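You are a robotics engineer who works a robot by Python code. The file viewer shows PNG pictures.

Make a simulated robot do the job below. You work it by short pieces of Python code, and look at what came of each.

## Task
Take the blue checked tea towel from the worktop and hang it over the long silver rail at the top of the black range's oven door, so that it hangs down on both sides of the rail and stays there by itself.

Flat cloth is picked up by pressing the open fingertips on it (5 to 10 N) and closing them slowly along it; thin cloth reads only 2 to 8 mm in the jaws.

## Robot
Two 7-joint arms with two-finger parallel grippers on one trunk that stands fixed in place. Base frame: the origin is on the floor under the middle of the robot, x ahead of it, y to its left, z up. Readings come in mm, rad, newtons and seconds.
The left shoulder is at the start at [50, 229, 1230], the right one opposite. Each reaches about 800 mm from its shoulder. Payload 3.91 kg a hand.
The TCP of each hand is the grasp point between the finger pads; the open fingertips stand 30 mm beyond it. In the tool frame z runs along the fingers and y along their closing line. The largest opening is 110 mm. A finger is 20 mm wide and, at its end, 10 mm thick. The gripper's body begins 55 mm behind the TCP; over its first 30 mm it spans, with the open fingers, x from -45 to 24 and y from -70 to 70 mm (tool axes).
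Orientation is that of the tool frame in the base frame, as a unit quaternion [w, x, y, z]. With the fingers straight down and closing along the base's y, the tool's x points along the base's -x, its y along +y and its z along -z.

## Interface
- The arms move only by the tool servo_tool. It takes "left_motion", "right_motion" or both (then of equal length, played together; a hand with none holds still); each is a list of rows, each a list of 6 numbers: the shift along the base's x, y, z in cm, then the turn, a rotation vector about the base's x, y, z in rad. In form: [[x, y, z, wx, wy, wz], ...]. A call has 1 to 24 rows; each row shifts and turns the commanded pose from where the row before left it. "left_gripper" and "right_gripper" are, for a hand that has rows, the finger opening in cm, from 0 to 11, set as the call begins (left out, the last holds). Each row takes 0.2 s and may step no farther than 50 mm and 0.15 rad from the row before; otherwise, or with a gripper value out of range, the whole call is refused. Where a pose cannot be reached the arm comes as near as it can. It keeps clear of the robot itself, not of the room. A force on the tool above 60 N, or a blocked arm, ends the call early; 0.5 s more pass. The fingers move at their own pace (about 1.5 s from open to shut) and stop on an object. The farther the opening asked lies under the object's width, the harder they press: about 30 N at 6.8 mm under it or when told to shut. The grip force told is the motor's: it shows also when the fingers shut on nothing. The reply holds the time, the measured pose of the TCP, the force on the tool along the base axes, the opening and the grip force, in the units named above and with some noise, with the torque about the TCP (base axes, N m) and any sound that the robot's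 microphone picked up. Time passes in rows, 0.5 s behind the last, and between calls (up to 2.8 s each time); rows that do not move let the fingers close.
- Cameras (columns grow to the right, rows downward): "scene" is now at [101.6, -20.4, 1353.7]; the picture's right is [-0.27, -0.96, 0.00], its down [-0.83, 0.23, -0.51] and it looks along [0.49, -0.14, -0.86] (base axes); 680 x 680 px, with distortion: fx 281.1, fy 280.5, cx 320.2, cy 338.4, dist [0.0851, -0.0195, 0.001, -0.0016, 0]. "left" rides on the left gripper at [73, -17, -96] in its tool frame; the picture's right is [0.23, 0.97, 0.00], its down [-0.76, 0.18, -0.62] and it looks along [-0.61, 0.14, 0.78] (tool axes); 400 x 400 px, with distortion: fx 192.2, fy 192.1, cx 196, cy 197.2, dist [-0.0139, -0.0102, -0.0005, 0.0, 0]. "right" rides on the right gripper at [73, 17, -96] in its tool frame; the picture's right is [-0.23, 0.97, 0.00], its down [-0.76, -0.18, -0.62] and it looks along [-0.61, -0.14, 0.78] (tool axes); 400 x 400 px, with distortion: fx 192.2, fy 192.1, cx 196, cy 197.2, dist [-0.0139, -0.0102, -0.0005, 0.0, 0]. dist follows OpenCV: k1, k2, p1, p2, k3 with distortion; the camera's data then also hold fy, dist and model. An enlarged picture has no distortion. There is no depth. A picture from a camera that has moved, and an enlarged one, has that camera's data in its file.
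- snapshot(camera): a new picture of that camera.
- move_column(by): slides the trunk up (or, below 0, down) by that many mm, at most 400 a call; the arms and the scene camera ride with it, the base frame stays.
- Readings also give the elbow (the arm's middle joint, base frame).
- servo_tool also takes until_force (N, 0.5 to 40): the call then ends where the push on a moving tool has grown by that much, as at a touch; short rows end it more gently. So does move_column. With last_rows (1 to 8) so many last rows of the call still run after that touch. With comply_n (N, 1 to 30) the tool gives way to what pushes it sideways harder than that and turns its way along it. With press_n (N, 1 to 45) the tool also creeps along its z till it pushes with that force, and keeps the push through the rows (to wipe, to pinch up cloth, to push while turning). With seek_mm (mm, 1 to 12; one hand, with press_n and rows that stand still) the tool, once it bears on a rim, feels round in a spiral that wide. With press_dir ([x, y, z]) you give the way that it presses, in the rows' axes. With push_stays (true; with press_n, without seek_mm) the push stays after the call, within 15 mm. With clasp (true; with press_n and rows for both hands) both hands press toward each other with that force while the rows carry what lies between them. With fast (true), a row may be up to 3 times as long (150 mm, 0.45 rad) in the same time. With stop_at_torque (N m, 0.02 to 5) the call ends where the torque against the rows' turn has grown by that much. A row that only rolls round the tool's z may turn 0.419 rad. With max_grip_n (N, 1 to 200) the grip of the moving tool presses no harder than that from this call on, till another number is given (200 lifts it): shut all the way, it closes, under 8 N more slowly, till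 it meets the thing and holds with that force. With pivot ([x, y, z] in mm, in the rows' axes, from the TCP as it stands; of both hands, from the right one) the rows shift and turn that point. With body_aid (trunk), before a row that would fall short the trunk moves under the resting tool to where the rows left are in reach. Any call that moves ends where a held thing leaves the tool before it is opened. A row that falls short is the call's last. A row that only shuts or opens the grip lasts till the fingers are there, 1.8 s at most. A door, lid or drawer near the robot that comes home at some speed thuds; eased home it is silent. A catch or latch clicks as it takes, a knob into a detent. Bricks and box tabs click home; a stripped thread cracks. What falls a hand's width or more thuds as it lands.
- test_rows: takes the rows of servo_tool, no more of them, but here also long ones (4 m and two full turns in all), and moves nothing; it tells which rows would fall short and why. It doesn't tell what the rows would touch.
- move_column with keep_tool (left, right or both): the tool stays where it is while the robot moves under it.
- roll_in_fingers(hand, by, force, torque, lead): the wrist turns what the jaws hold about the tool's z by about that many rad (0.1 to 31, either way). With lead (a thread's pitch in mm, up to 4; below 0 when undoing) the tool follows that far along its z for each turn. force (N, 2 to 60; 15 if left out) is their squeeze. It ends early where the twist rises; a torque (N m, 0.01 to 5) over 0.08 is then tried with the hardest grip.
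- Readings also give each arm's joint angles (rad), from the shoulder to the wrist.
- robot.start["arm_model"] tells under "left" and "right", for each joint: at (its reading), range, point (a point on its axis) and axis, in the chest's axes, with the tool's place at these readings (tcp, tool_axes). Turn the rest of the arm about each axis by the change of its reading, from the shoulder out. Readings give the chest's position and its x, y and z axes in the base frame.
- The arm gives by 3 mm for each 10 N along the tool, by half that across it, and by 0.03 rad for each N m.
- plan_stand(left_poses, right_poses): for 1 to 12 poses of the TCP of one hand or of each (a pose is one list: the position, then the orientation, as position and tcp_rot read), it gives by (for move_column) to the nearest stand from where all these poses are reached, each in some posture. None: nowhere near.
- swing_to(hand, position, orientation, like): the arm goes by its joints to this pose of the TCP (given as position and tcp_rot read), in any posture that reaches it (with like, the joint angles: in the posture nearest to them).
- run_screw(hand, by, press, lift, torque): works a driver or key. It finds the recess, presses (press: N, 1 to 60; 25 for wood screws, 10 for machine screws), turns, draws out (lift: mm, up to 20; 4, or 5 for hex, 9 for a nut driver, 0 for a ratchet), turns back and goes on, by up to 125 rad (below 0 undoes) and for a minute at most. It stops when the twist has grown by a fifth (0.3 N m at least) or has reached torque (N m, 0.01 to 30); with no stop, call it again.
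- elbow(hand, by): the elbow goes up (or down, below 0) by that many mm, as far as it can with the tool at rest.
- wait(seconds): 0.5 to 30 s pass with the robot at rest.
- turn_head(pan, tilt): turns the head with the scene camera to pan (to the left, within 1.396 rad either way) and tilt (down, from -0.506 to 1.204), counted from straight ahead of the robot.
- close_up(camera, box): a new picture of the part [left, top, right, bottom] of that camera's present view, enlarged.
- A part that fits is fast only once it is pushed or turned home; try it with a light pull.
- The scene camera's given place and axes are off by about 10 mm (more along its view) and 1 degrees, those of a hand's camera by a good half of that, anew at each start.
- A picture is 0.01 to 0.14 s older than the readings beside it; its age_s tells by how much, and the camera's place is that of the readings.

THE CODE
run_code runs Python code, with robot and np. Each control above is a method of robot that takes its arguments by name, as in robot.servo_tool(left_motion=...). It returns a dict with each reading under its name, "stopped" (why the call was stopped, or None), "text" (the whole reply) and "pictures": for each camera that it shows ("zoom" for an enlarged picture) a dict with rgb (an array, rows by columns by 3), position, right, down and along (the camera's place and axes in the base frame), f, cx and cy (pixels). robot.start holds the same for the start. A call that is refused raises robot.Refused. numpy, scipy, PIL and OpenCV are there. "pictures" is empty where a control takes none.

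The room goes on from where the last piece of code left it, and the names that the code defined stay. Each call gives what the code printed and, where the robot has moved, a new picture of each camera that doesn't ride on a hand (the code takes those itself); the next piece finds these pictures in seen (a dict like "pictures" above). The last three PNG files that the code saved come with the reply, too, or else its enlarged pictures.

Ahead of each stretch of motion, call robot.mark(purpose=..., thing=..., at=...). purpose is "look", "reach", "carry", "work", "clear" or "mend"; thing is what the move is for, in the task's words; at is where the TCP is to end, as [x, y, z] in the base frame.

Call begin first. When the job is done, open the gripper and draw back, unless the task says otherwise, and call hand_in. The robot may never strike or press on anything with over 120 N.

Request:
begin()

```text
The code runs in /workdir/runs/start0.
t: 0.0
left_position: [414.5, -43.9, 1168.3]
left_tcp_rot: [0.0, 0.0, 1.0, 0.0]
left_wrist_force: [-0.2, -0.1, -0.1]
left_torque: [-0.02, -0.01, -0.03]
left_gripper_width: 109.9
left_finger_force: 0.2
left_joint angles: [1.923, 0.122, -1.585, 1.503, -1.222, 1.621, -1.754]
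left_elbow: [339.9, 247.2, 1337.0]
right_position: [324.1, -372.1, 1165.4]
right_tcp_rot: [0.001, 0.0, 1.0, 0.0]
right_wrist_force: [-0.4, 0.4, 0.1]
right_torque: [-0.01, 0.0, 0.0]
right_gripper_width: 110.2
right_finger_force: 0.0
right_joint angles: [0.052, 1.895, 0.208, 2.119, -1.159, 1.616, -2.559]
right_elbow: [65.6, -521.3, 1331.6]
trunk travel left (down, up): [-450.0, 53.0]
chest position: [0.5, -0.3, 1229.8]
chest axes: [[1.0, 0.0, 0.0], [0.0, 1.0, 0.0], [0.0, 0.0, 1.0]]
head pan, tilt: [-0.276, 1.035]
at 0 s; pictures: scene
```

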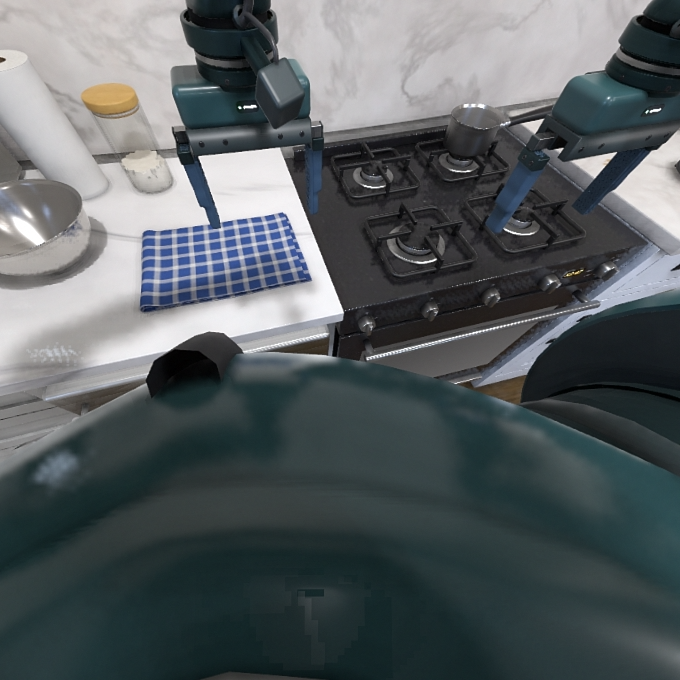

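```python
from PIL import Image
import cv2, json
print(robot.start.keys())
print(robot.start['arm_model'])
def save(p,name,scale=1):
    im=Image.fromarray(np.asarray(p['rgb']).astype(np.uint8))
    if scale!=1: im=im.resize((int(im.width*scale),int(im.height*scale)),Image.LANCZOS)
    im.save(name)
def meta(p): return {k:(np.round(v,4).tolist() if k!='model' and not isinstance(v,str) and v is not None else v) for k,v in p.items() if k!='rgb'}
S0=robot.start['pictures']['scene']; print(meta(S0))
L0=robot.snapshot(camera='left')['pictures']['left']; print(meta(L0))
R0=robot.snapshot(camera='right')['pictures']['right']; print(meta(R0))
save(L0,'L0.png',2); save(R0,'R0.png',2)
Z0=robot.close_up(camera='scene',box=[120,170,350,400])['pictures']['zoom']; print(meta(Z0)); save(Z0,'Z0.png')
```

```text
dict_keys(['stopped', 'text', 't', 'left_position', 'left_tcp_rot', 'left_wrist_force', 'left_torque', 'left_gripper_width', 'left_finger_force', 'left_joint angles', 'left_elbow', 'right_position', 'right_tcp_rot', 'right_wrist_force', 'right_torque', 'right_gripper_width', 'right_finger_force', 'right_joint angles', 'right_elbow', 'trunk travel left (down, up)', 'chest position', 'chest axes', 'head pan, tilt', 'pictures', 'arm_model'])
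{'left': {'at': [1.92388, 0.12165, -1.58563, 1.50273, -1.22243, 1.62193, -1.75423], 'range': [[-1.15192, 2.96706], [-0.40143, 2.56563], [-2.56563, 2.56563], [0.03491, 2.51327], [-2.86234, 2.86234], [-2.00713, 2.00713], [-3.00197, 3.00197]], 'point': [[50.0, 164.6, 0.0], [50.0, 229.0, 0.0], [136.6, 240.3, 31.9], [341.1, 246.8, 107.0], [377.0, 156.3, 118.7], [414.1, -44.1, 129.2], [414.1, -44.1, 74.2]], 'axis': [[0.0, -1.0, 0.0], [-0.3459, 0.0, 0.9383], [-0.9314, -0.1213, -0.3433], [0.3441, 0.0147, -0.9388], [-0.182, 0.982, -0.0513], [0.9833, 0.1822, -0.0003], [0.0003, 0.0003, 1.0]], 'slides': [False, False, False, False, False, False, False], 'tcp': [414.1, -44.1, -60.8], 'tool_axes': [[-1.0, 0.0002, 0.0003], [0.0002, 1.0, -0.0003], [-0.0003, -0.0003, -1.0]]}, 'right': {'at': [0.05271, 1.8956, 0.20752, 2.11848, -1.1582, 1.61548, -2.55935], 'range': [[-1.15192, 2.96706], [-0.40143, 2.56563], [-2.56563, 2.56563], [0.03491, 2.51327], [-2.86234, 2.86234], [-2.00713, 2.00713], [-3.00197, 3.00197]], 'point': [[50.0, -164.6, 0.0], [50.0, -229.0, 0.0], [48.4, -317.1, 29.6], [64.1, -521.5, 103.7], [154.0, -484.2, 116.0], [324.2, -372.1, 125.1], [324.2, -372.1, 70.1]], 'axis': [[0.0, -1.0, 0.0], [-0.9986, 0.0, -0.0527], [-0.0168, -0.9477, 0.3187], [-0.2547, 0.3123, 0.9152], [0.8342, 0.5496, 0.0446], [-0.5502, 0.835, 0.0001], [0.0, 0.0001, -1.0]], 'slides': [False, False, False, False, False, False, False], 'tcp': [324.2, -372.1, -64.9], 'tool_axes': [[-1.0, -0.0003, 0.0], [-0.0003, 1.0, 0.0001], [0.0, 0.0001, -1.0]]}}
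{'position': [101.6, -20.4, 1353.7], 'right': [-0.2716, -0.9624, 0.0], 'down': [-0.8272, 0.2335, -0.511], 'along': [0.4918, -0.1388, -0.8596], 'f': 281.1, 'cx': 320.2, 'cy': 338.4, 'fy': 280.5, 'dist': [0.0851, -0.0195, 0.001, -0.0016, 0.0], 'model': 'radial', 'age_s': 0.092}
{'position': [341.4, -61.1, 1265.8], 'right': [-0.2273, 0.9738, 0.0025], 'down': [0.7627, 0.1764, 0.6222], 'along': [0.6054, 0.1432, -0.7829], 'f': 192.2, 'cx': 196.0, 'cy': 197.2, 'fy': 192.1, 'dist': [-0.0139, -0.0102, -0.0005, 0.0, 0.0], 'model': 'radial', 'age_s': 0.107}
{'position': [252.1, -354.9, 1260.4], 'right': [0.2282, 0.9736, -0.0006], 'down': [0.7613, -0.1781, 0.6235], 'along': [0.6069, -0.1428, -0.7818], 'f': 192.2, 'cx': 196.0, 'cy': 197.2, 'fy': 192.1, 'dist': [-0.0139, -0.0102, -0.0005, 0.0, 0.0], 'model': 'radial', 'age_s': 0.113}
{'position': [101.6, -20.4, 1353.7], 'right': [-0.2716, -0.9624, 0.0], 'down': [-0.8272, 0.2335, -0.511], 'along': [0.4918, -0.1388, -0.8596], 'f': 846.0, 'cx': 584.6, 'cy': 495.1, 'age_s': 0.092}
at 0 s; pictures: L0.png, R0.png, Z0.png
```

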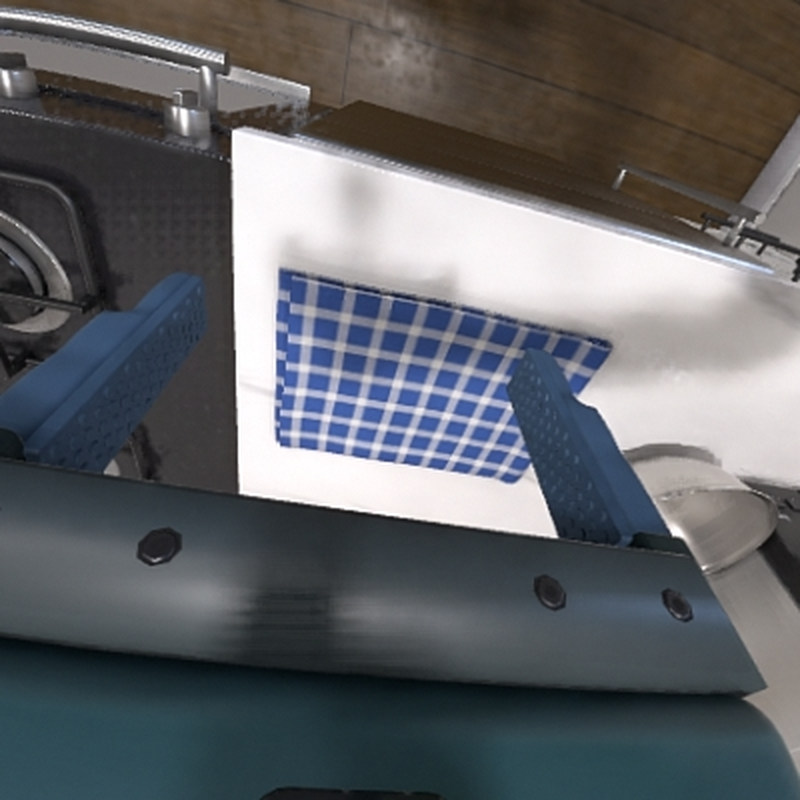

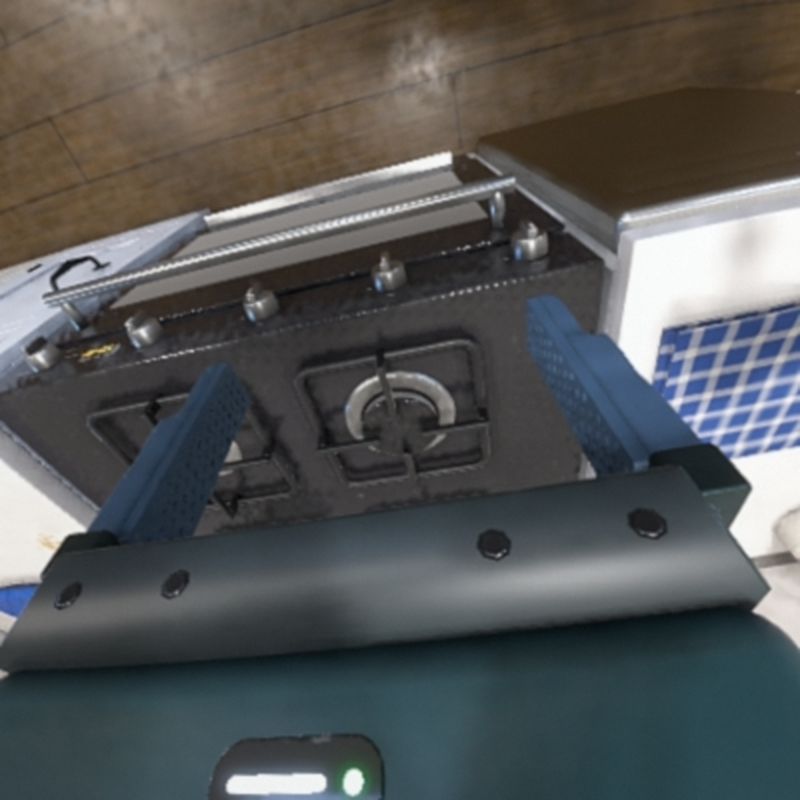

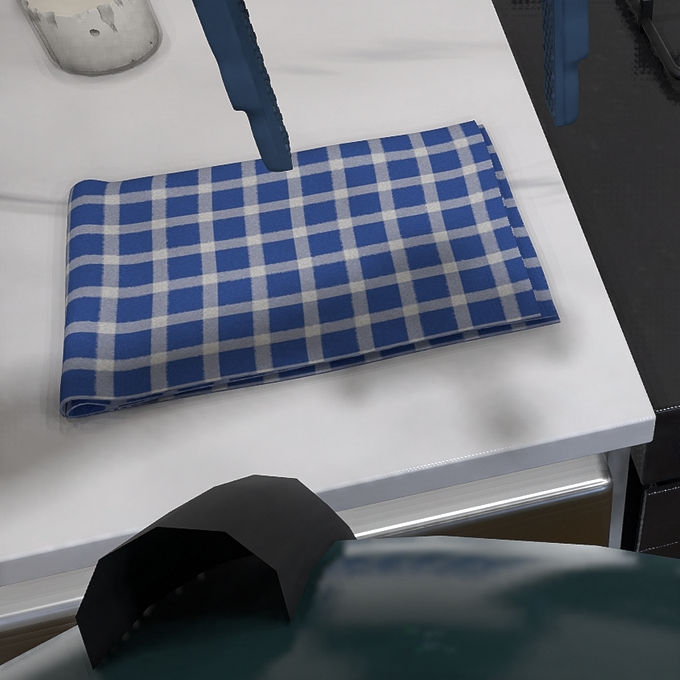

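```python
Z1=robot.close_up(camera='scene',box=[130,270,190,330])['pictures']['zoom']; save(Z1,'Z1.png')
Z2=robot.close_up(camera='scene',box=[250,200,350,300])['pictures']['zoom']; save(Z2,'Z2.png')
Z3=robot.close_up(camera='scene',box=[330,190,630,490])['pictures']['zoom']; save(Z3,'Z3.png')
print(meta(Z1),meta(Z2),meta(Z3))
```

```text
{'position': [101.6, -20.4, 1353.7], 'right': [-0.2716, -0.9624, 0.0], 'down': [-0.8272, 0.2335, -0.511], 'along': [0.4918, -0.1388, -0.8596], 'f': 3248.0, 'cx': 2136.4, 'cy': 775.5, 'age_s': 0.092} {'position': [101.6, -20.4, 1353.7], 'right': [-0.2716, -0.9624, 0.0], 'down': [-0.8272, 0.2335, -0.511], 'along': [0.4918, -0.1388, -0.8596], 'f': 1922.8, 'cx': 476.5, 'cy': 936.7, 'age_s': 0.092} {'position': [101.6, -20.4, 1353.7], 'right': [-0.2716, -0.9624, 0.0], 'down': [-0.8272, 0.2335, -0.511], 'along': [0.4918, -0.1388, -0.8596], 'f': 649.6, 'cx': -7.8, 'cy': 336.9, 'age_s': 0.092}
at 0 s; pictures: Z1.png, Z2.png, Z3.png
```

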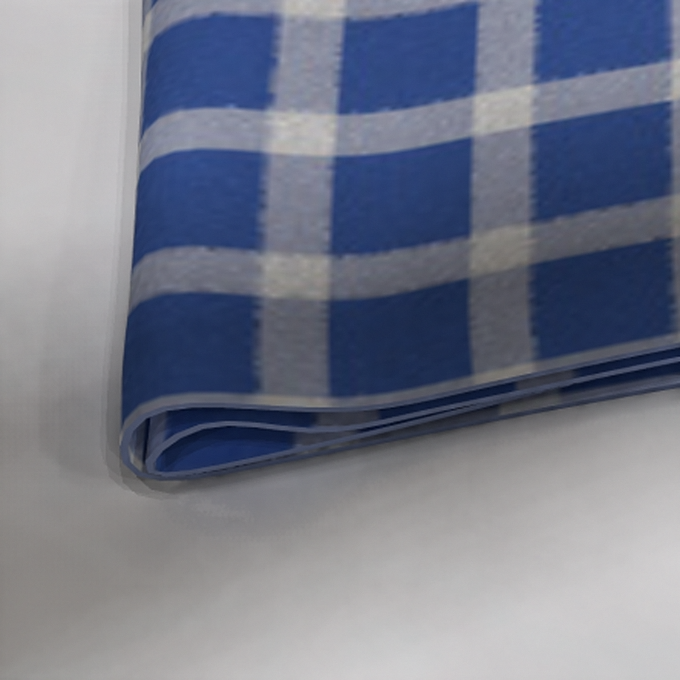

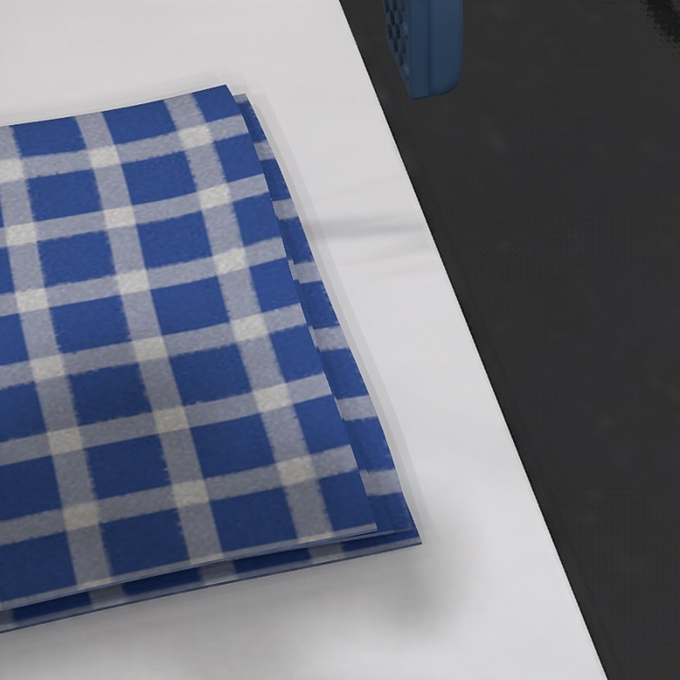

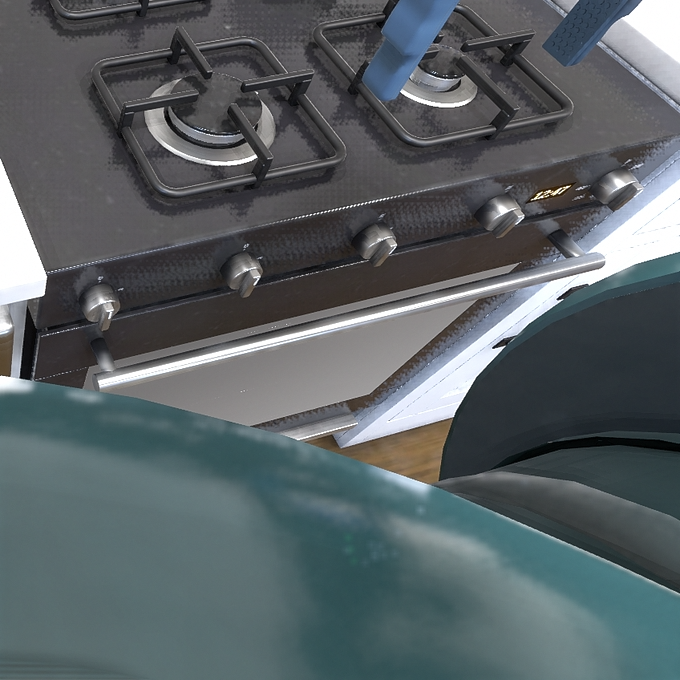

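```python
ZL1=robot.close_up(camera='left',box=[0,0,160,160])['pictures']['zoom']; save(ZL1,'ZL1.png',2)
ZR1=robot.close_up(camera='right',box=[180,40,340,200])['pictures']['zoom']; save(ZR1,'ZR1.png',2)
ZR2=robot.close_up(camera='right',box=[0,80,140,220])['pictures']['zoom']; save(ZR2,'ZR2.png',2)
print(meta(ZL1),meta(ZR1),meta(ZR2)); print(ZL1['rgb'].shape)
```

```text
{'position': [341.4, -61.1, 1265.8], 'right': [-0.2273, 0.9738, 0.0025], 'down': [0.7627, 0.1764, 0.6222], 'along': [0.6054, 0.1432, -0.7829], 'f': 420.6, 'cx': 478.8, 'cy': 481.3, 'age_s': 0.107} {'position': [252.1, -354.9, 1260.4], 'right': [0.2282, 0.9736, -0.0006], 'down': [0.7613, -0.1781, 0.6235], 'along': [0.6069, -0.1428, -0.7818], 'f': 463.7, 'cx': 39.4, 'cy': 392.9, 'age_s': 0.113} {'position': [252.1, -354.9, 1260.4], 'right': [0.2282, 0.9736, -0.0006], 'down': [0.7613, -0.1781, 0.6235], 'along': [0.6069, -0.1428, -0.7818], 'f': 515.0, 'cx': 550.1, 'cy': 332.7, 'age_s': 0.113}
(400, 400, 3)
at 0 s; pictures: ZL1.png, ZR1.png, ZR2.png
```

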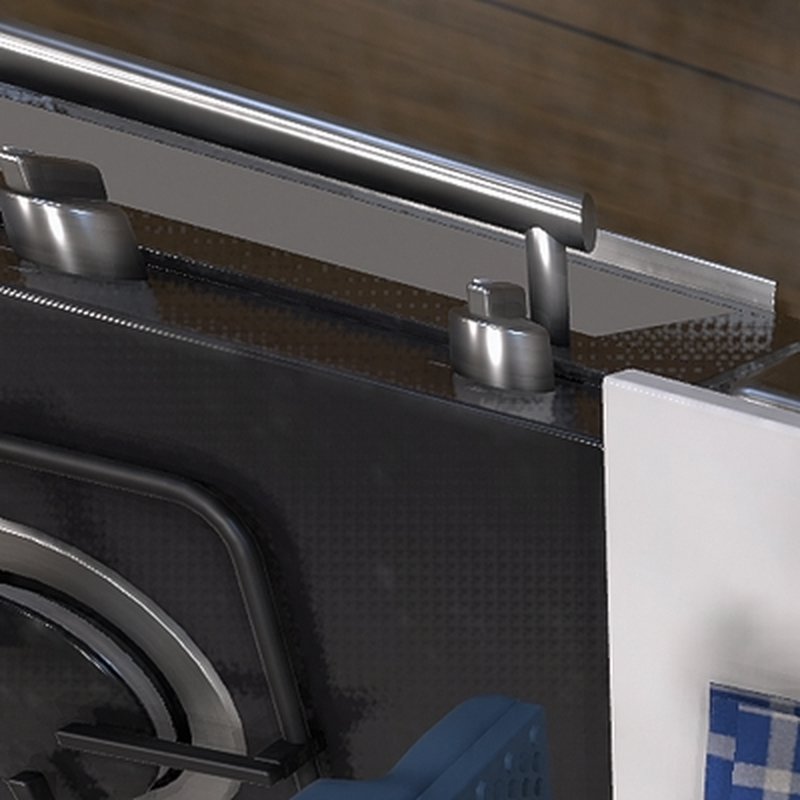

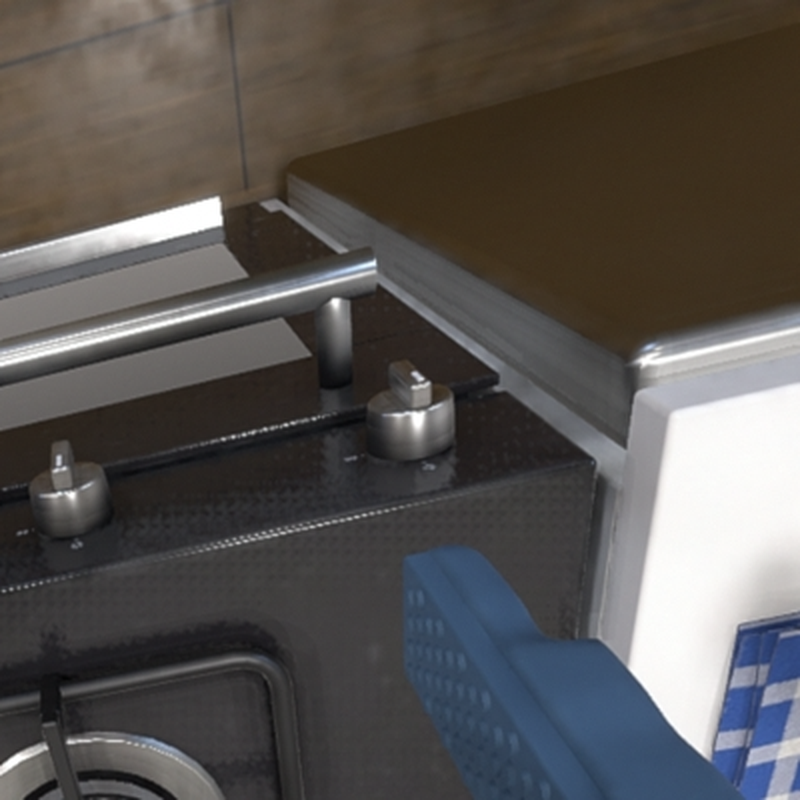

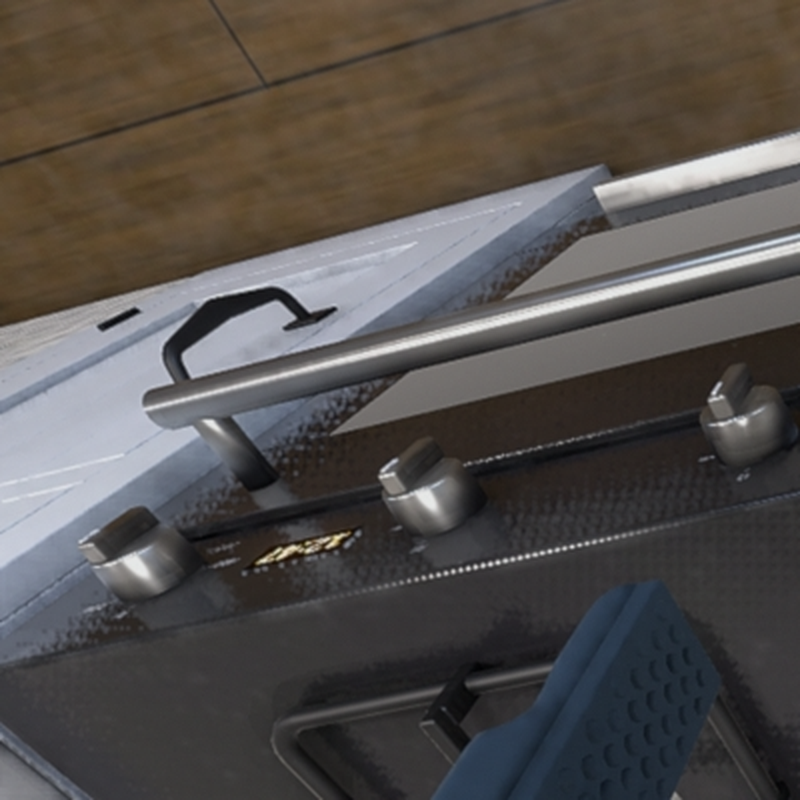

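```python
def ray(p,u,v,s=1):
    u=(u+0.5)/s-0.5; v=(v+0.5)/s-0.5
    fx=p['f']; fy=p.get('fy',fx) or fx
    if p.get('dist') is not None:
        K=np.array([[fx,0,p['cx']],[0,fy,p['cy']],[0,0,1.]])
        xy=cv2.undistortPointsIter(np.array([[[u,v]]],float),K,np.array(p['dist'],float),None,None,(3,100,1e-9))[0,0]
    else: xy=np.array([(u-p['cx'])/fx,(v-p['cy'])/fy])
    d=np.array(p['along'])+xy[0]*np.array(p['right'])+xy[1]*np.array(p['down'])
    return np.array(p['position'],float),d/np.linalg.norm(d)
def tri(*rs):
    A=np.zeros((3,3));b=np.zeros(3)
    for o,d in rs:
        M=np.eye(3)-np.outer(d,d);A+=M;b+=M@o
    P=np.linalg.solve(A,b)
    return np.round(P,1),[round(float(np.linalg.norm(np.cross(P-o,d))),1) for o,d in rs]
def onp(r,val,ax=2):
    o,d=r; return np.round(o+d*(val-o[ax])/d[ax],1)
def proj(p,P):
    q=np.array(P,float)-np.array(p['position']); c=np.array([q@p['right'],q@p['down'],q@p['along']])
    fx=p['f']; fy=p.get('fy',fx) or fx
    K=np.array([[fx,0,p['cx']],[0,fy,p['cy']],[0,0,1.]])
    dist=np.array(p['dist'],float) if p.get('dist') is not None else np.zeros(5)
    return cv2.projectPoints(c[None],np.zeros(3),np.zeros(3),K,dist)[0][0,0]
print('rail left end',tri(ray(ZL1,589,222,2),ray(ZR1,375,271,2),ray(Z3,98,383)))
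print(' LR only',tri(ray(ZL1,589,222,2),ray(ZR1,375,271,2)))
print('rail right end',tri(ray(ZR2,149,408,2),ray(Z3,603,260)))
print('counter corner top',tri(ray(ZL1,606,397,2),ray(ZR1,670,410,2),ray(Z0,655,417)))
print(' LR',tri(ray(ZL1,606,397,2),ray(ZR1,670,410,2)))
print('towel near right',tri(ray(ZL1,710,683,2),ray(ZR1,738,624,2),ray(Z2,422,544)))
print(' LR',tri(ray(ZL1,710,683,2),ray(ZR1,738,624,2)))
print('left post base',tri(ray(ZL1,549,347,2),ray(ZR1,336,380,2),ray(Z3,98,342)))
print('knob1 tip',tri(ray(ZL1,497,285,2),ray(ZR1,409,372,2),ray(Z3,105,318)))
print('knob2 tip',tri(ray(ZL1,50,157,2),ray(ZR1,62,450,2),ray(Z3,248,285)))
print('knob3 tip',tri(ray(ZR2,728,385,2),ray(Z3,384,252)))
print('knob4 tip',tri(ray(ZR2,408,460,2),ray(Z3,509,222)))
print('right post base',tri(ray(ZR2,258,475,2),ray(Z3,556,235)))
print('towel near left',tri(ray(L0,612,345,2),ray(Z0,62,408)))
print('towel far left',tri(ray(L0,518,482,2),ray(Z0,72,185)))
print('towel far right',tri(ray(L0,277,444,2),ray(Z0,484,126)))
```

```text
rail left end (array([ 364.8, -226.1,  739.5]), [13.2, 8.2, 14.6])
 LR only (array([ 360.7, -232.9,  753. ]), [7.0, 7.0])
rail right end (array([  404., -1032.,   611.]), [14.7, 14.7])
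counter corner top (array([ 401.1, -165. ,  907.1]), [10.7, 3.2, 12.1])
 LR (array([ 397.2, -172.6,  917.6]), [1.7, 1.7])
towel near right (array([ 497.4, -125.4,  908. ]), [10.2, 5.2, 10.8])
 LR (array([ 491.1, -133.2,  919.7]), [3.4, 3.4])
left post base (array([ 416.6, -247.7,  732.3]), [13.1, 6.2, 15.7])
knob1 tip (array([ 390.4, -232.6,  826. ]), [14.0, 7.7, 17.0])
knob2 tip (array([ 388.3, -387.2,  829.3]), [14.7, 9.4, 20.8])
knob3 tip (array([ 426.9, -591.3,  751.9]), [5.9, 5.9])
knob4 tip (array([ 438.1, -798.8,  725.7]), [10.0, 10.0])
right post base (array([  469.8, -1020. ,   591.8]), [13.3, 13.3])
towel near left (array([486.6, 201.9, 934.6]), [1.8, 1.8])
towel far left (array([725.9, 213. , 916.2]), [0.1, 0.1])
towel far right (array([ 774. , -124.4,  870.6]), [8.1, 8.1])
at 0 s; pictures: none, as the robot has not moved
```

```python
ZL2=robot.close_up(camera='left',box=[125,110,315,300])['pictures']['zoom']; save(ZL2,'ZL2.png',2.5)
ZR3=robot.close_up(camera='right',box=[290,120,400,230])['pictures']['zoom']; save(ZR3,'ZR3.png',2.5)
Z4=robot.close_up(camera='scene',box=[180,140,340,300])['pictures']['zoom']; save(Z4,'Z4.png',1.5)
```

```text
at 0 s; pictures: ZL2.png, ZR3.png, Z4.png
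```

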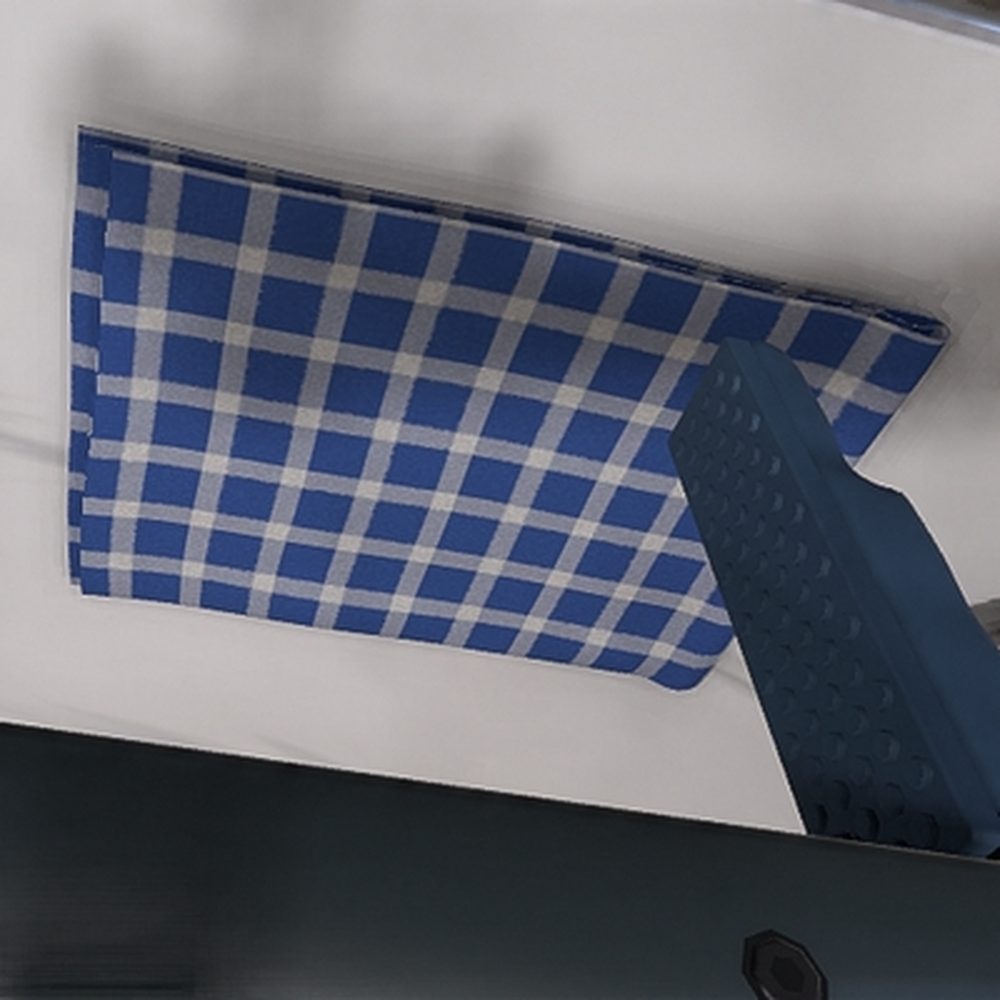

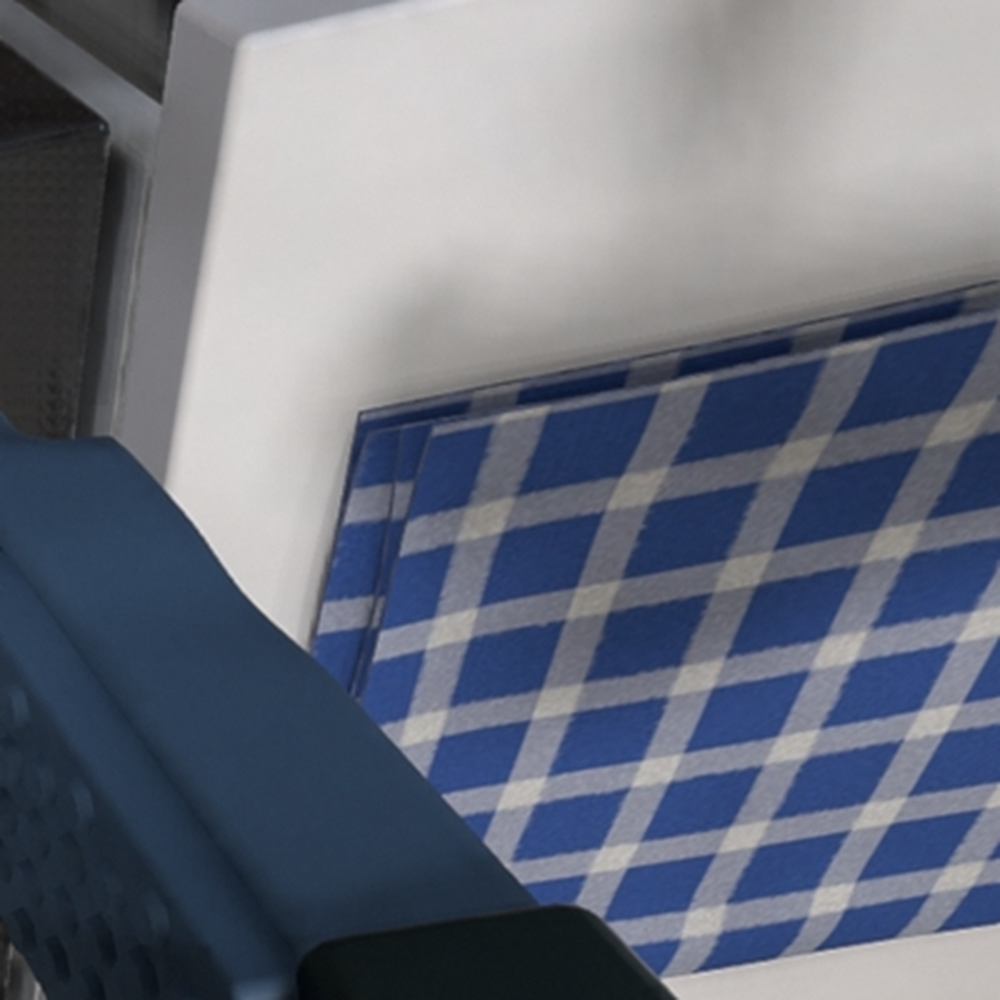

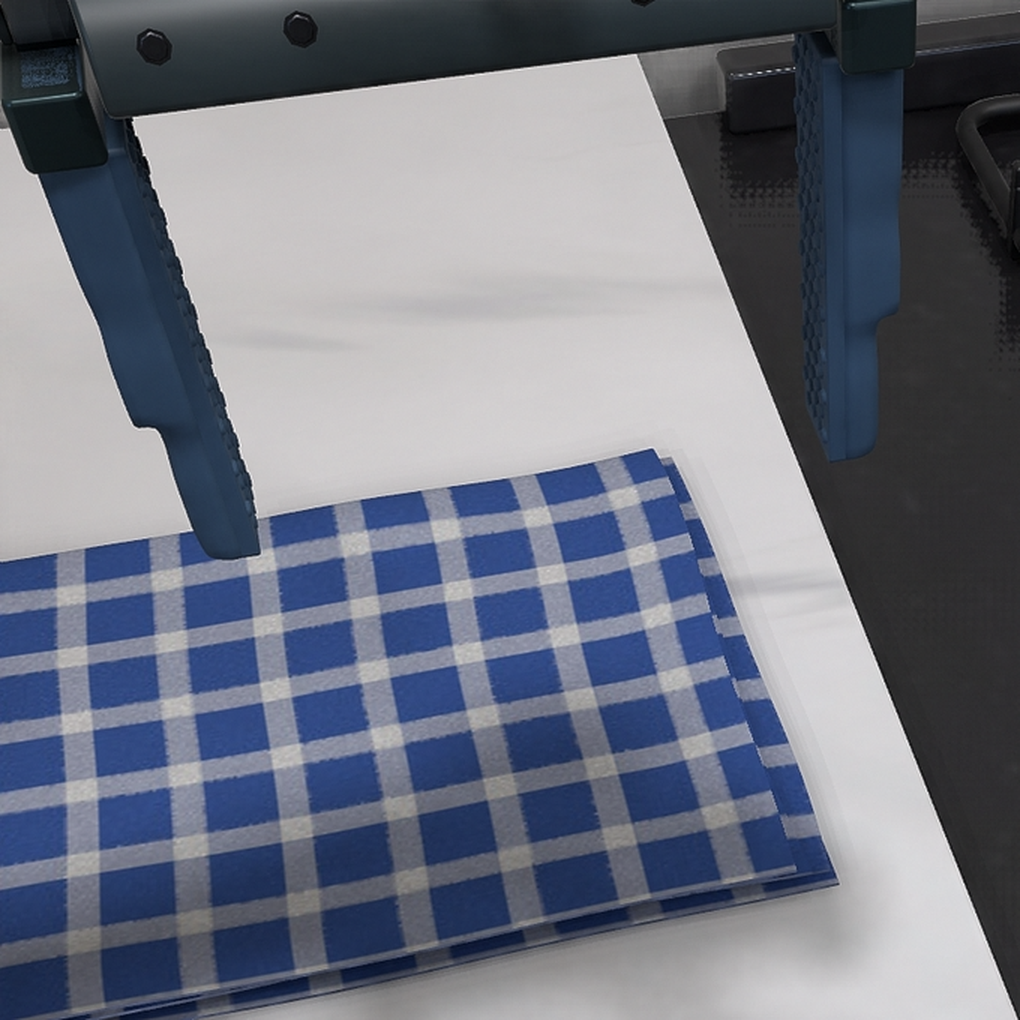

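```python
Z5=robot.close_up(camera='scene',box=[470,160,630,320])['pictures']['zoom']; save(Z5,'Z5.png',1.5)
ZR4=robot.close_up(camera='right',box=[90,110,290,310])['pictures']['zoom']; save(ZR4,'ZR4.png',2.5)
Z6=robot.close_up(camera='scene',box=[320,225,480,385])['pictures']['zoom']; save(Z6,'Z6.png',1.5)
```

```text
at 0 s; pictures: Z5.png, ZR4.png, Z6.png
```

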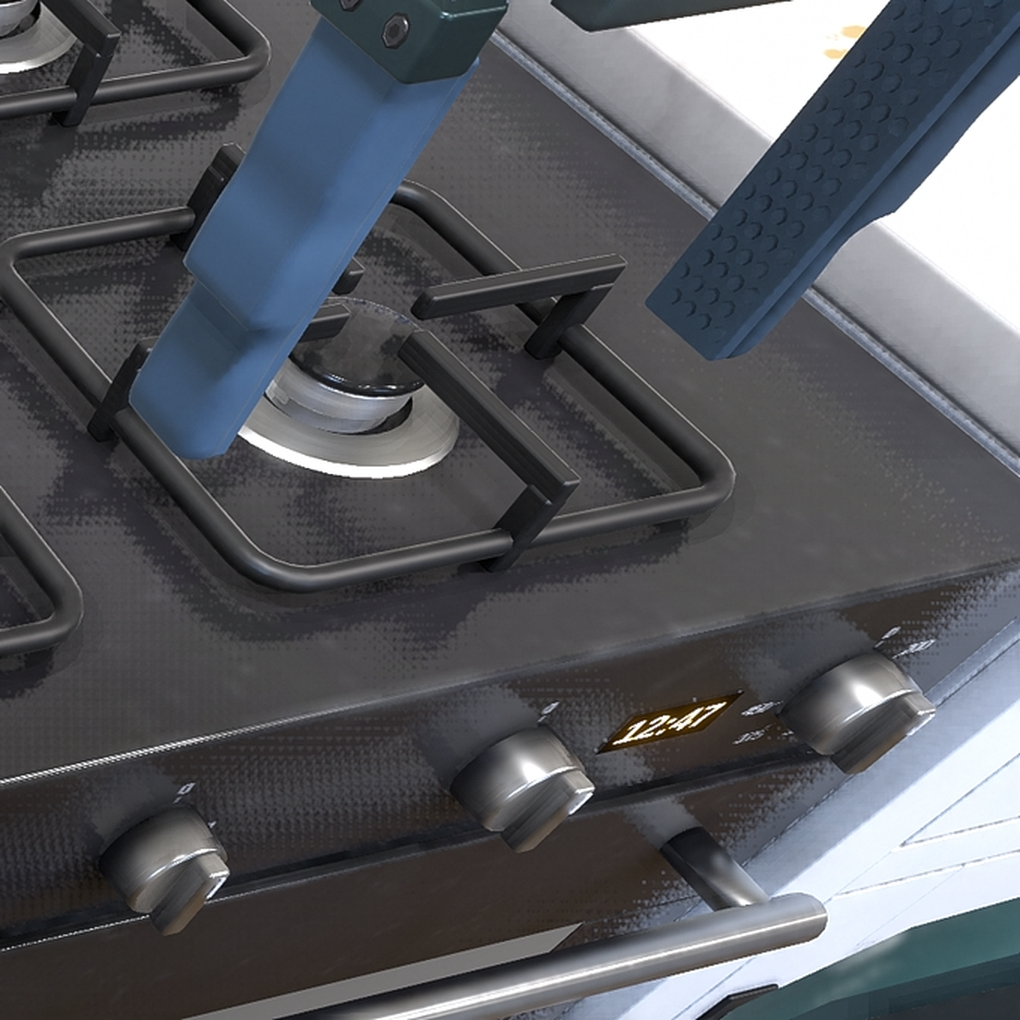

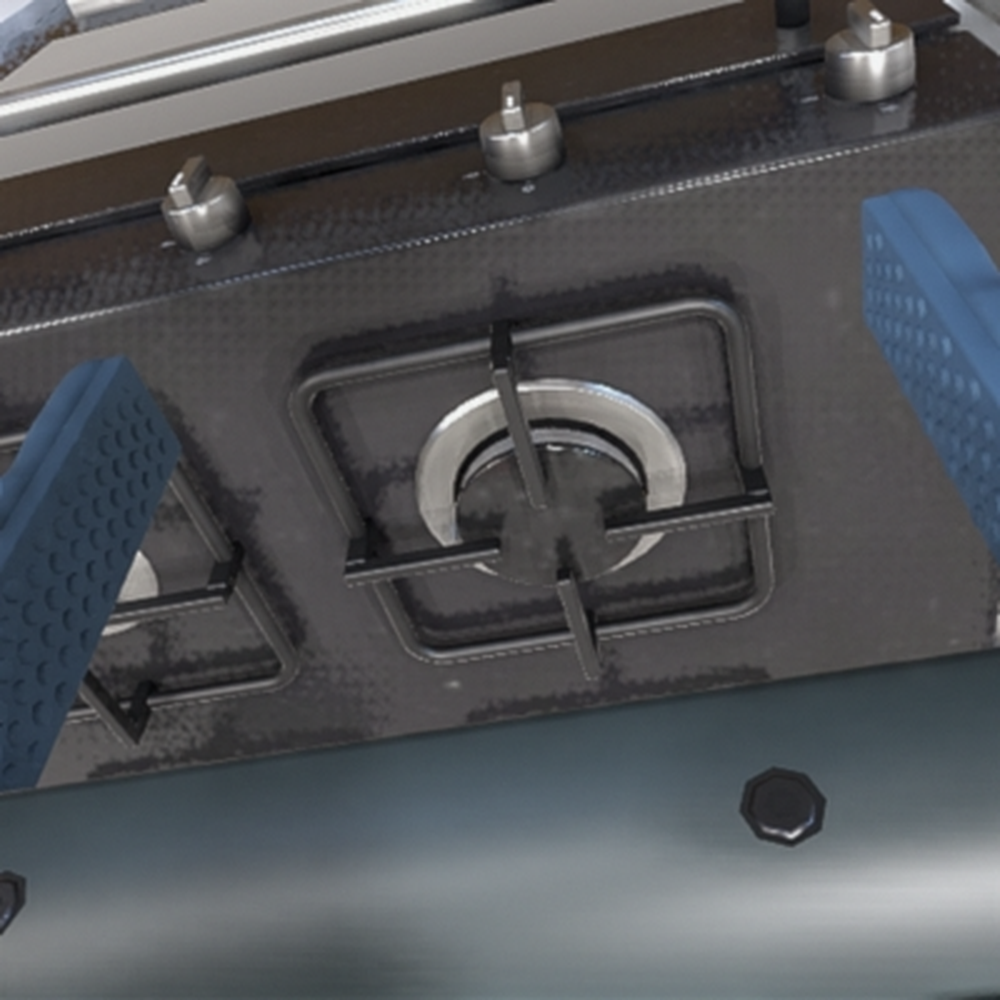

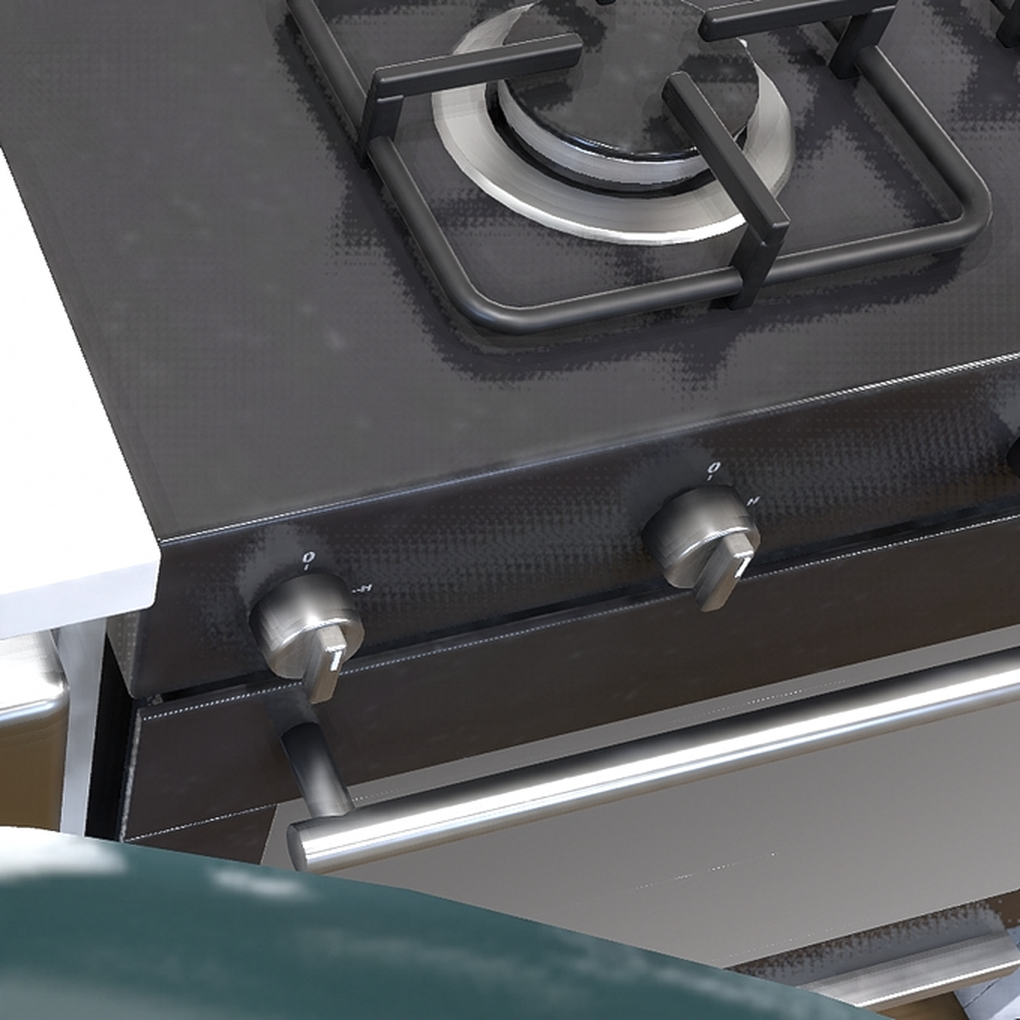

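```python
from scipy.optimize import least_squares
from scipy.spatial.transform import Rotation as Rot
def O(cam,p,u,v,s=1): 
    o,d=ray(p,u,v,s); return (cam,o,d)
obs={
't11':[O('L',ZL2,158,242,2.5),O('R',ZR3,487,520,2.5),O('S',Z4,722,815,1.5)],
't33':[O('L',ZL2,310,417,2.5),O('R',ZR3,696,679,2.5),O('S',Z4,484,716,1.5)],
't14':[O('L',ZL2,430,293,2.5),O('R',ZR3,962,421,2.5),O('S',Z4,411,882,1.5)],
't64':[O('L',ZL2,333,594,2.5),O('R',ZR3,703,921,2.5),O('S',Z4,355,543,1.5)],
't61':[O('L',ZL2,120,562,2.5),O('S',Z4,622,497,1.5)],
't19':[O('L',ZL2,843,386,2.5),O('S',Z0,104,364)],
't69':[O('L',ZL2,665,655,2.5),O('S',Z0,112,200)],
'tNR':[O('L',ZL2,79,126,2.5),O('R',ZR3,359,411,2.5),O('S',Z4,839,884,1.5)],
'tNRtop':[O('L',ZL2,113,150,2.5),O('R',ZR3,433,424,2.5),O('S',Z4,795,870,1.5)],
'tFRtop':[O('L',ZL2,81,594,2.5),O('S',Z4,654,449,1.5)],
'cc':[O('L',ZL1,606,397,2),O('R',ZR3,241,45,2.5),O('S',Z6,160,553,1.5)],
'o1':[O('R',ZR1,429,466,2),O('S',Z6,308,557,1.5)],
'o2':[O('R',ZR4,528,187,2.5),O('S',Z6,713,468,1.5)],
'o3':[O('R',ZR2,743,477,2),O('S',Z5,185,789,1.5)],
'o4':[O('R',ZR2,418,549,2),O('S',Z5,548,708,1.5)],
'clkTR':[O('R',ZR2,245,569,2),O('S',Z5,742,692,1.5)],
'clkBL':[O('R',ZR2,362,527,2),O('S',Z5,598,754,1.5)],
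'winR':[O('R',ZR2,331,434,2),O('S',Z5,582,924,1.5)],
'winL':[O('R',ZR1,311,357,2),O('S',Z6,277,804,1.5)],
'gF':[O('R',ZR4,501,372,2.5),O('S',Z6,777,226,1.5)],
'gLo':[O('R',ZR4,772,510,2.5),O('S',Z6,376,76,1.5),O('L',ZL1,277,772,2)],
'gLi':[O('R',ZR4,608,534,2.5),O('S',Z6,578,41,1.5),O('L',ZL1,57,737,2)],
'railL':[O('L',ZL1,589,222,2),O('R',ZR1,375,271,2),O('S',Z6,297,848,1.5)],
'railR':[O('R',ZR2,149,408,2),O('S',Z5,820,916,1.5)],
'k1top':[O('L',ZL1,492,287,2),O('R',ZR1,420,381,2),O('S',Z6,336,648,1.5)],
'k2top':[O('R',ZR1,62,462,2),O('S',Z6,745,555,1.5)],
'k3top':[O('R',ZR2,717,396,2),O('S',Z5,221,873,1.5)],
'k4top':[O('R',ZR2,388,478,2),O('S',Z5,587,790,1.5)],
}
LP=np.array(robot.start['left_position']);RP=np.array(robot.start['right_position'])
fing=[(O('S',Z4,260,554,1.5),LP,-1,1),(O('S',Z4,829,461,1.5),LP,-1,-1),
(O('S',Z5,646,303,1.5),RP,1,-1),(O('S',Z5,709,360,1.5),RP,-1,-1),
(O('L',ZL2,726,338,2.5),LP,-1,1),(O('L',ZL2,668,443,2.5),LP,1,1),(O('L',ZL1,546,706,2),LP,-1,-1),
(O('R',ZR4,864,202,2.5),RP,-1,1),(O('R',ZR4,864,316,2.5),RP,1,1),(O('R',ZR4,125,358,2.5),RP,-1,-1),(O('R',ZR4,181,447,2.5),RP,1,-1)]
names=list(obs); ci={'S':0,'L':1,'R':2}
def corr(x,ob):
    c,o,d=ob; k=ci[c]*6
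    return o+x[k:k+3],Rot.from_rotvec(x[k+3:k+6]).apply(d)
def res(x):
    r=[]
    for k,(sp,sr) in enumerate([(8,.014),(4,.009),(4,.009)]):
        r+=list(x[6*k:6*k+3]/sp)+list(x[6*k+3:6*k+6]/sr)
    hw,tl=x[18:20]; r+=[(hw-10)/1.5,(tl-30)/1]
    P={n:x[20+3*i:23+3*i] for i,n in enumerate(names)}
    for n in names:
        for ob in obs[n]:
            o,d=corr(x,ob); v=P[n]-o; r+=list(np.cross(v/np.linalg.norm(v),d)/0.002)
    for ob,T,sx,sy in fing:
        o,d=corr(x,ob); v=T+[sx*hw,sy*55,-tl]-o; r+=list(np.cross(v,d)/1.2)
    r+=[(P['railL'][2]-P['railR'][2])/1.5,(P['o1'][2]-P['o4'][2])/1.5,(P['o2'][2]-P['o3'][2])/1.5,(P['winL'][2]-P['winR'][2])/1.5,(P['gLo'][2]-P['gF'][2])/1.5,(P['tNR'][2]-P['cc'][2]-1)/1.5,(P['k1top'][2]-P['k4top'][2])/2]
    return np.array(r)
x0=np.r_[np.zeros(18),10,30,np.concatenate([tri(*[(o,d) for c,o,d in obs[n]])[0] for n in names])]
sol=least_squares(res,x0,loss='soft_l1',x_scale='jac'); X=sol.x
print(sol.cost,np.round(X[:20],4))
cov=np.linalg.inv(sol.jac.T@sol.jac)
for i,n in enumerate(names):
    P=X[20+3*i:23+3*i]; print(n,np.round(P,1),np.round(np.sqrt(np.diag(cov)[20+3*i:23+3*i]),1),[round(float(np.linalg.norm(np.cross(P-corr(X,ob)[0],corr(X,ob)[1]))),1) for ob in obs[n]])
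for ob,T,sx,sy in fing:
    o,d=corr(X,ob); print(ob[0],np.round(np.linalg.norm(np.cross(T+[sx*X[18],sy*55,-X[19]]-o,d)),1),end='; ')
```

```text
25.95217781395579 [-8.38240e+00 -1.46160e+00  1.69225e+01 -1.52000e-02  6.30000e-03
  3.10000e-03  3.71960e+00  9.09210e+00 -9.85020e+00 -7.00000e-03
 -9.00000e-03  4.70000e-03 -1.16580e+00  5.54990e+00 -2.90520e+00
  7.90000e-03  6.60000e-03  1.00000e-04  9.38220e+00  2.97246e+01]
t11 [527.1 -91.9 921.9] [2.7 1.4 3.3] [0.1, 0.1, 0.3]
t33 [596.1 -22.3 917.8] [3.6 1.8 4. ] [0.7, 0.6, 0.9]
t14 [525.1  11.3 920.1] [3.  1.7 3.8] [0.3, 0.1, 0.6]
t64 [698.3   9.4 918. ] [4.9 2.3 4.6] [0.4, 0.3, 0.8]
t61 [704.2 -93.4 914.9] [13.9  2.7 12.3] [0.2, 0.6]
t19 [522.9 180.5 927.9] [3.7 3.4 4.8] [0.2, 0.4]
t69 [691.4 178.6 926.9] [8.5 5.1 7.9] [0.8, 2.5]
tNR [ 493.2 -123.6  915.1] [2.5 1.3 2.8] [0.2, 0.2, 0.4]
tNRtop [ 496.1 -110.3  921.8] [2.5 1.3 3.1] [0.3, 0.2, 1.1]
tFRtop [ 738.  -111.8  909. ] [17.7  3.5 14.7] [0.0, 0.0]
cc [ 399.4 -163.3  913.8] [2.3 1.2 2.7] [2.7, 1.0, 1.2]
o1 [ 421.3 -231.2  856.1] [2.7 1.5 3.5] [0.1, 0.2]
o2 [ 420.6 -388.2  856.2] [2.8 1.9 3.8] [0.1, 0.2]
o3 [ 420.9 -545.6  856.2] [3.1 3.3 3.9] [0.1, 0.2]
o4 [ 420.7 -704.1  856. ] [3.5 5.3 3.8] [0.2, 0.7]
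clkTR [ 418.3 -805.5  839.8] [ 6.2 14.4 11.4] [0.1, 0.4]
clkBL [ 419.6 -757.9  816.7] [ 5.6 11.4 10.3] [0.2, 0.5]
winR [ 413.1 -864.8  675.4] [4.9 8.5 6.2] [0.3, 0.9]
winL [ 416.1 -245.3  675.3] [4.1 2.2 6. ] [0.2, 0.4]
gF [ 471.1 -412.3  921.9] [2.5 1.9 3.2] [0.2, 0.5]
gLo [ 577.  -305.1  921.7] [3.1 1.8 3.2] [1.6, 0.8, 2.4]
gLi [ 574.7 -384.8  924.8] [3.1 2.  3.6] [0.9, 1.0, 1.7]
railL [ 363.5 -224.2  745.1] [3.2 1.8 4.3] [0.4, 0.5, 0.6]
railR [ 358.7 -885.3  745. ] [4.2 7.7 4.6] [0.2, 0.4]
k1top [ 388.7 -230.6  842.9] [2.6 1.6 3.8] [2.2, 0.4, 2.2]
k2top [ 385.5 -386.2  849.3] [2.8 1.9 4. ] [0.3, 0.8]
k3top [ 386.9 -543.3  848.9] [3.3 3.9 5.5] [0.1, 0.1]
k4top [ 390.2 -706.1  843. ] [3.4 5.5 4.2] [0.4, 1.1]
S 0.5; S 1.0; S 0.4; S 0.3; L 0.3; L 0.2; L 0.7; R 0.5; R 0.2; R 0.4; R 0.3;
at 0 s; pictures: none, as the robot has not moved
```

```python
def cr(cam,p,u,v,s=1): return corr(X,O(cam,p,u,v,s))
for n,(u,v) in dict(NR=(560,321),FRtop=(475,121),FR=(484,126),FL=(72,185),NL=(62,410),Fmid=(330,146)).items(): print(n,onp(cr('S',Z0,u,v),921))
for n,(u,v) in dict(FRtop=(81,594),NRtop=(113,150),FL=(690,688),NL=(948,333),Fmid=(400,638)).items(): print('L',n,onp(cr('L',ZL2,u,v,2.5),921))
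print('range edge',onp(cr('S',Z6,600,447,1.5),420,0),onp(cr('R',ZR1,594,460,2),420,0))
print('door top',onp(cr('S',Z6,145,718,1.5),415,0))
print('rail edges',onp(cr('L',ZL1,400,143,2),745),onp(cr('L',ZL1,400,193,2),745))
print('post base',onp(cr('S',Z6,300,735,1.5),745),onp(cr('R',ZR1,336,380,2),745))
print('knob bottom',onp(cr('S',Z6,712,610,1.5),386,0),onp(cr('S',Z6,735,545,1.5),386,0))
def row(d,w=(0,0,0)): return [d[0]/10,d[1]/10,d[2]/10,*w]
G=np.array([608,-60,950.])
r=robot.test_rows(right_motion=[row(G+[0,0,50]-RP),row([0,0,-50])]); print(r['text'])
r=robot.test_rows(left_motion=[row([-60,230,0]),row([0,0,0])],right_motion=[row(G+[0,0,50]-RP),row([0,0,-50])]); print(r['text'])
```

```text
NR [ 489.1 -121.9  921. ]
FRtop [ 720.4 -109.5  921. ]
FR [ 712.2 -115.4  921. ]
FL [720.8 209.2 921. ]
NL [497.3 209.8 921. ]
Fmid [718.1  10.6 921. ]
L FRtop [ 724.4 -109.7  921. ]
L NRtop [ 496.4 -110.6  921. ]
L FL [720.3 207.2 921. ]
L NL [494.2 211.8 921. ]
L Fmid [718.4  48.7 921. ]
range edge [ 420.  -332.9  886.6] [ 420.  -176.9  888.8]
door top [ 415.  -175.4  780.4]
rail edges [ 355.6 -304.3  745. ] [ 372.9 -307.1  745. ]
post base [ 410.5 -242.5  745. ] [ 410.9 -245.9  745. ]
knob bottom [ 386.  -386.3  814.7] [ 386.  -378.2  858.6]
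right hand would fall short: row 1, 2 (row 1: joint 1, 2 at its end (1 is at the shoulder); short by 170.0 mm and 0.0 rad; another posture of the arm reaches the last pose; with body_aid the robot looks for a place from which the rows are in reach)
right hand would fall short: row 1, 2 (row 1: joint 1, 2 at its end (1 is at the shoulder); short by 170.0 mm and 0.0 rad; another posture of the arm reaches the last pose; with body_aid the robot looks for a place from which the rows are in reach)
at 0 s; pictures: scene
```

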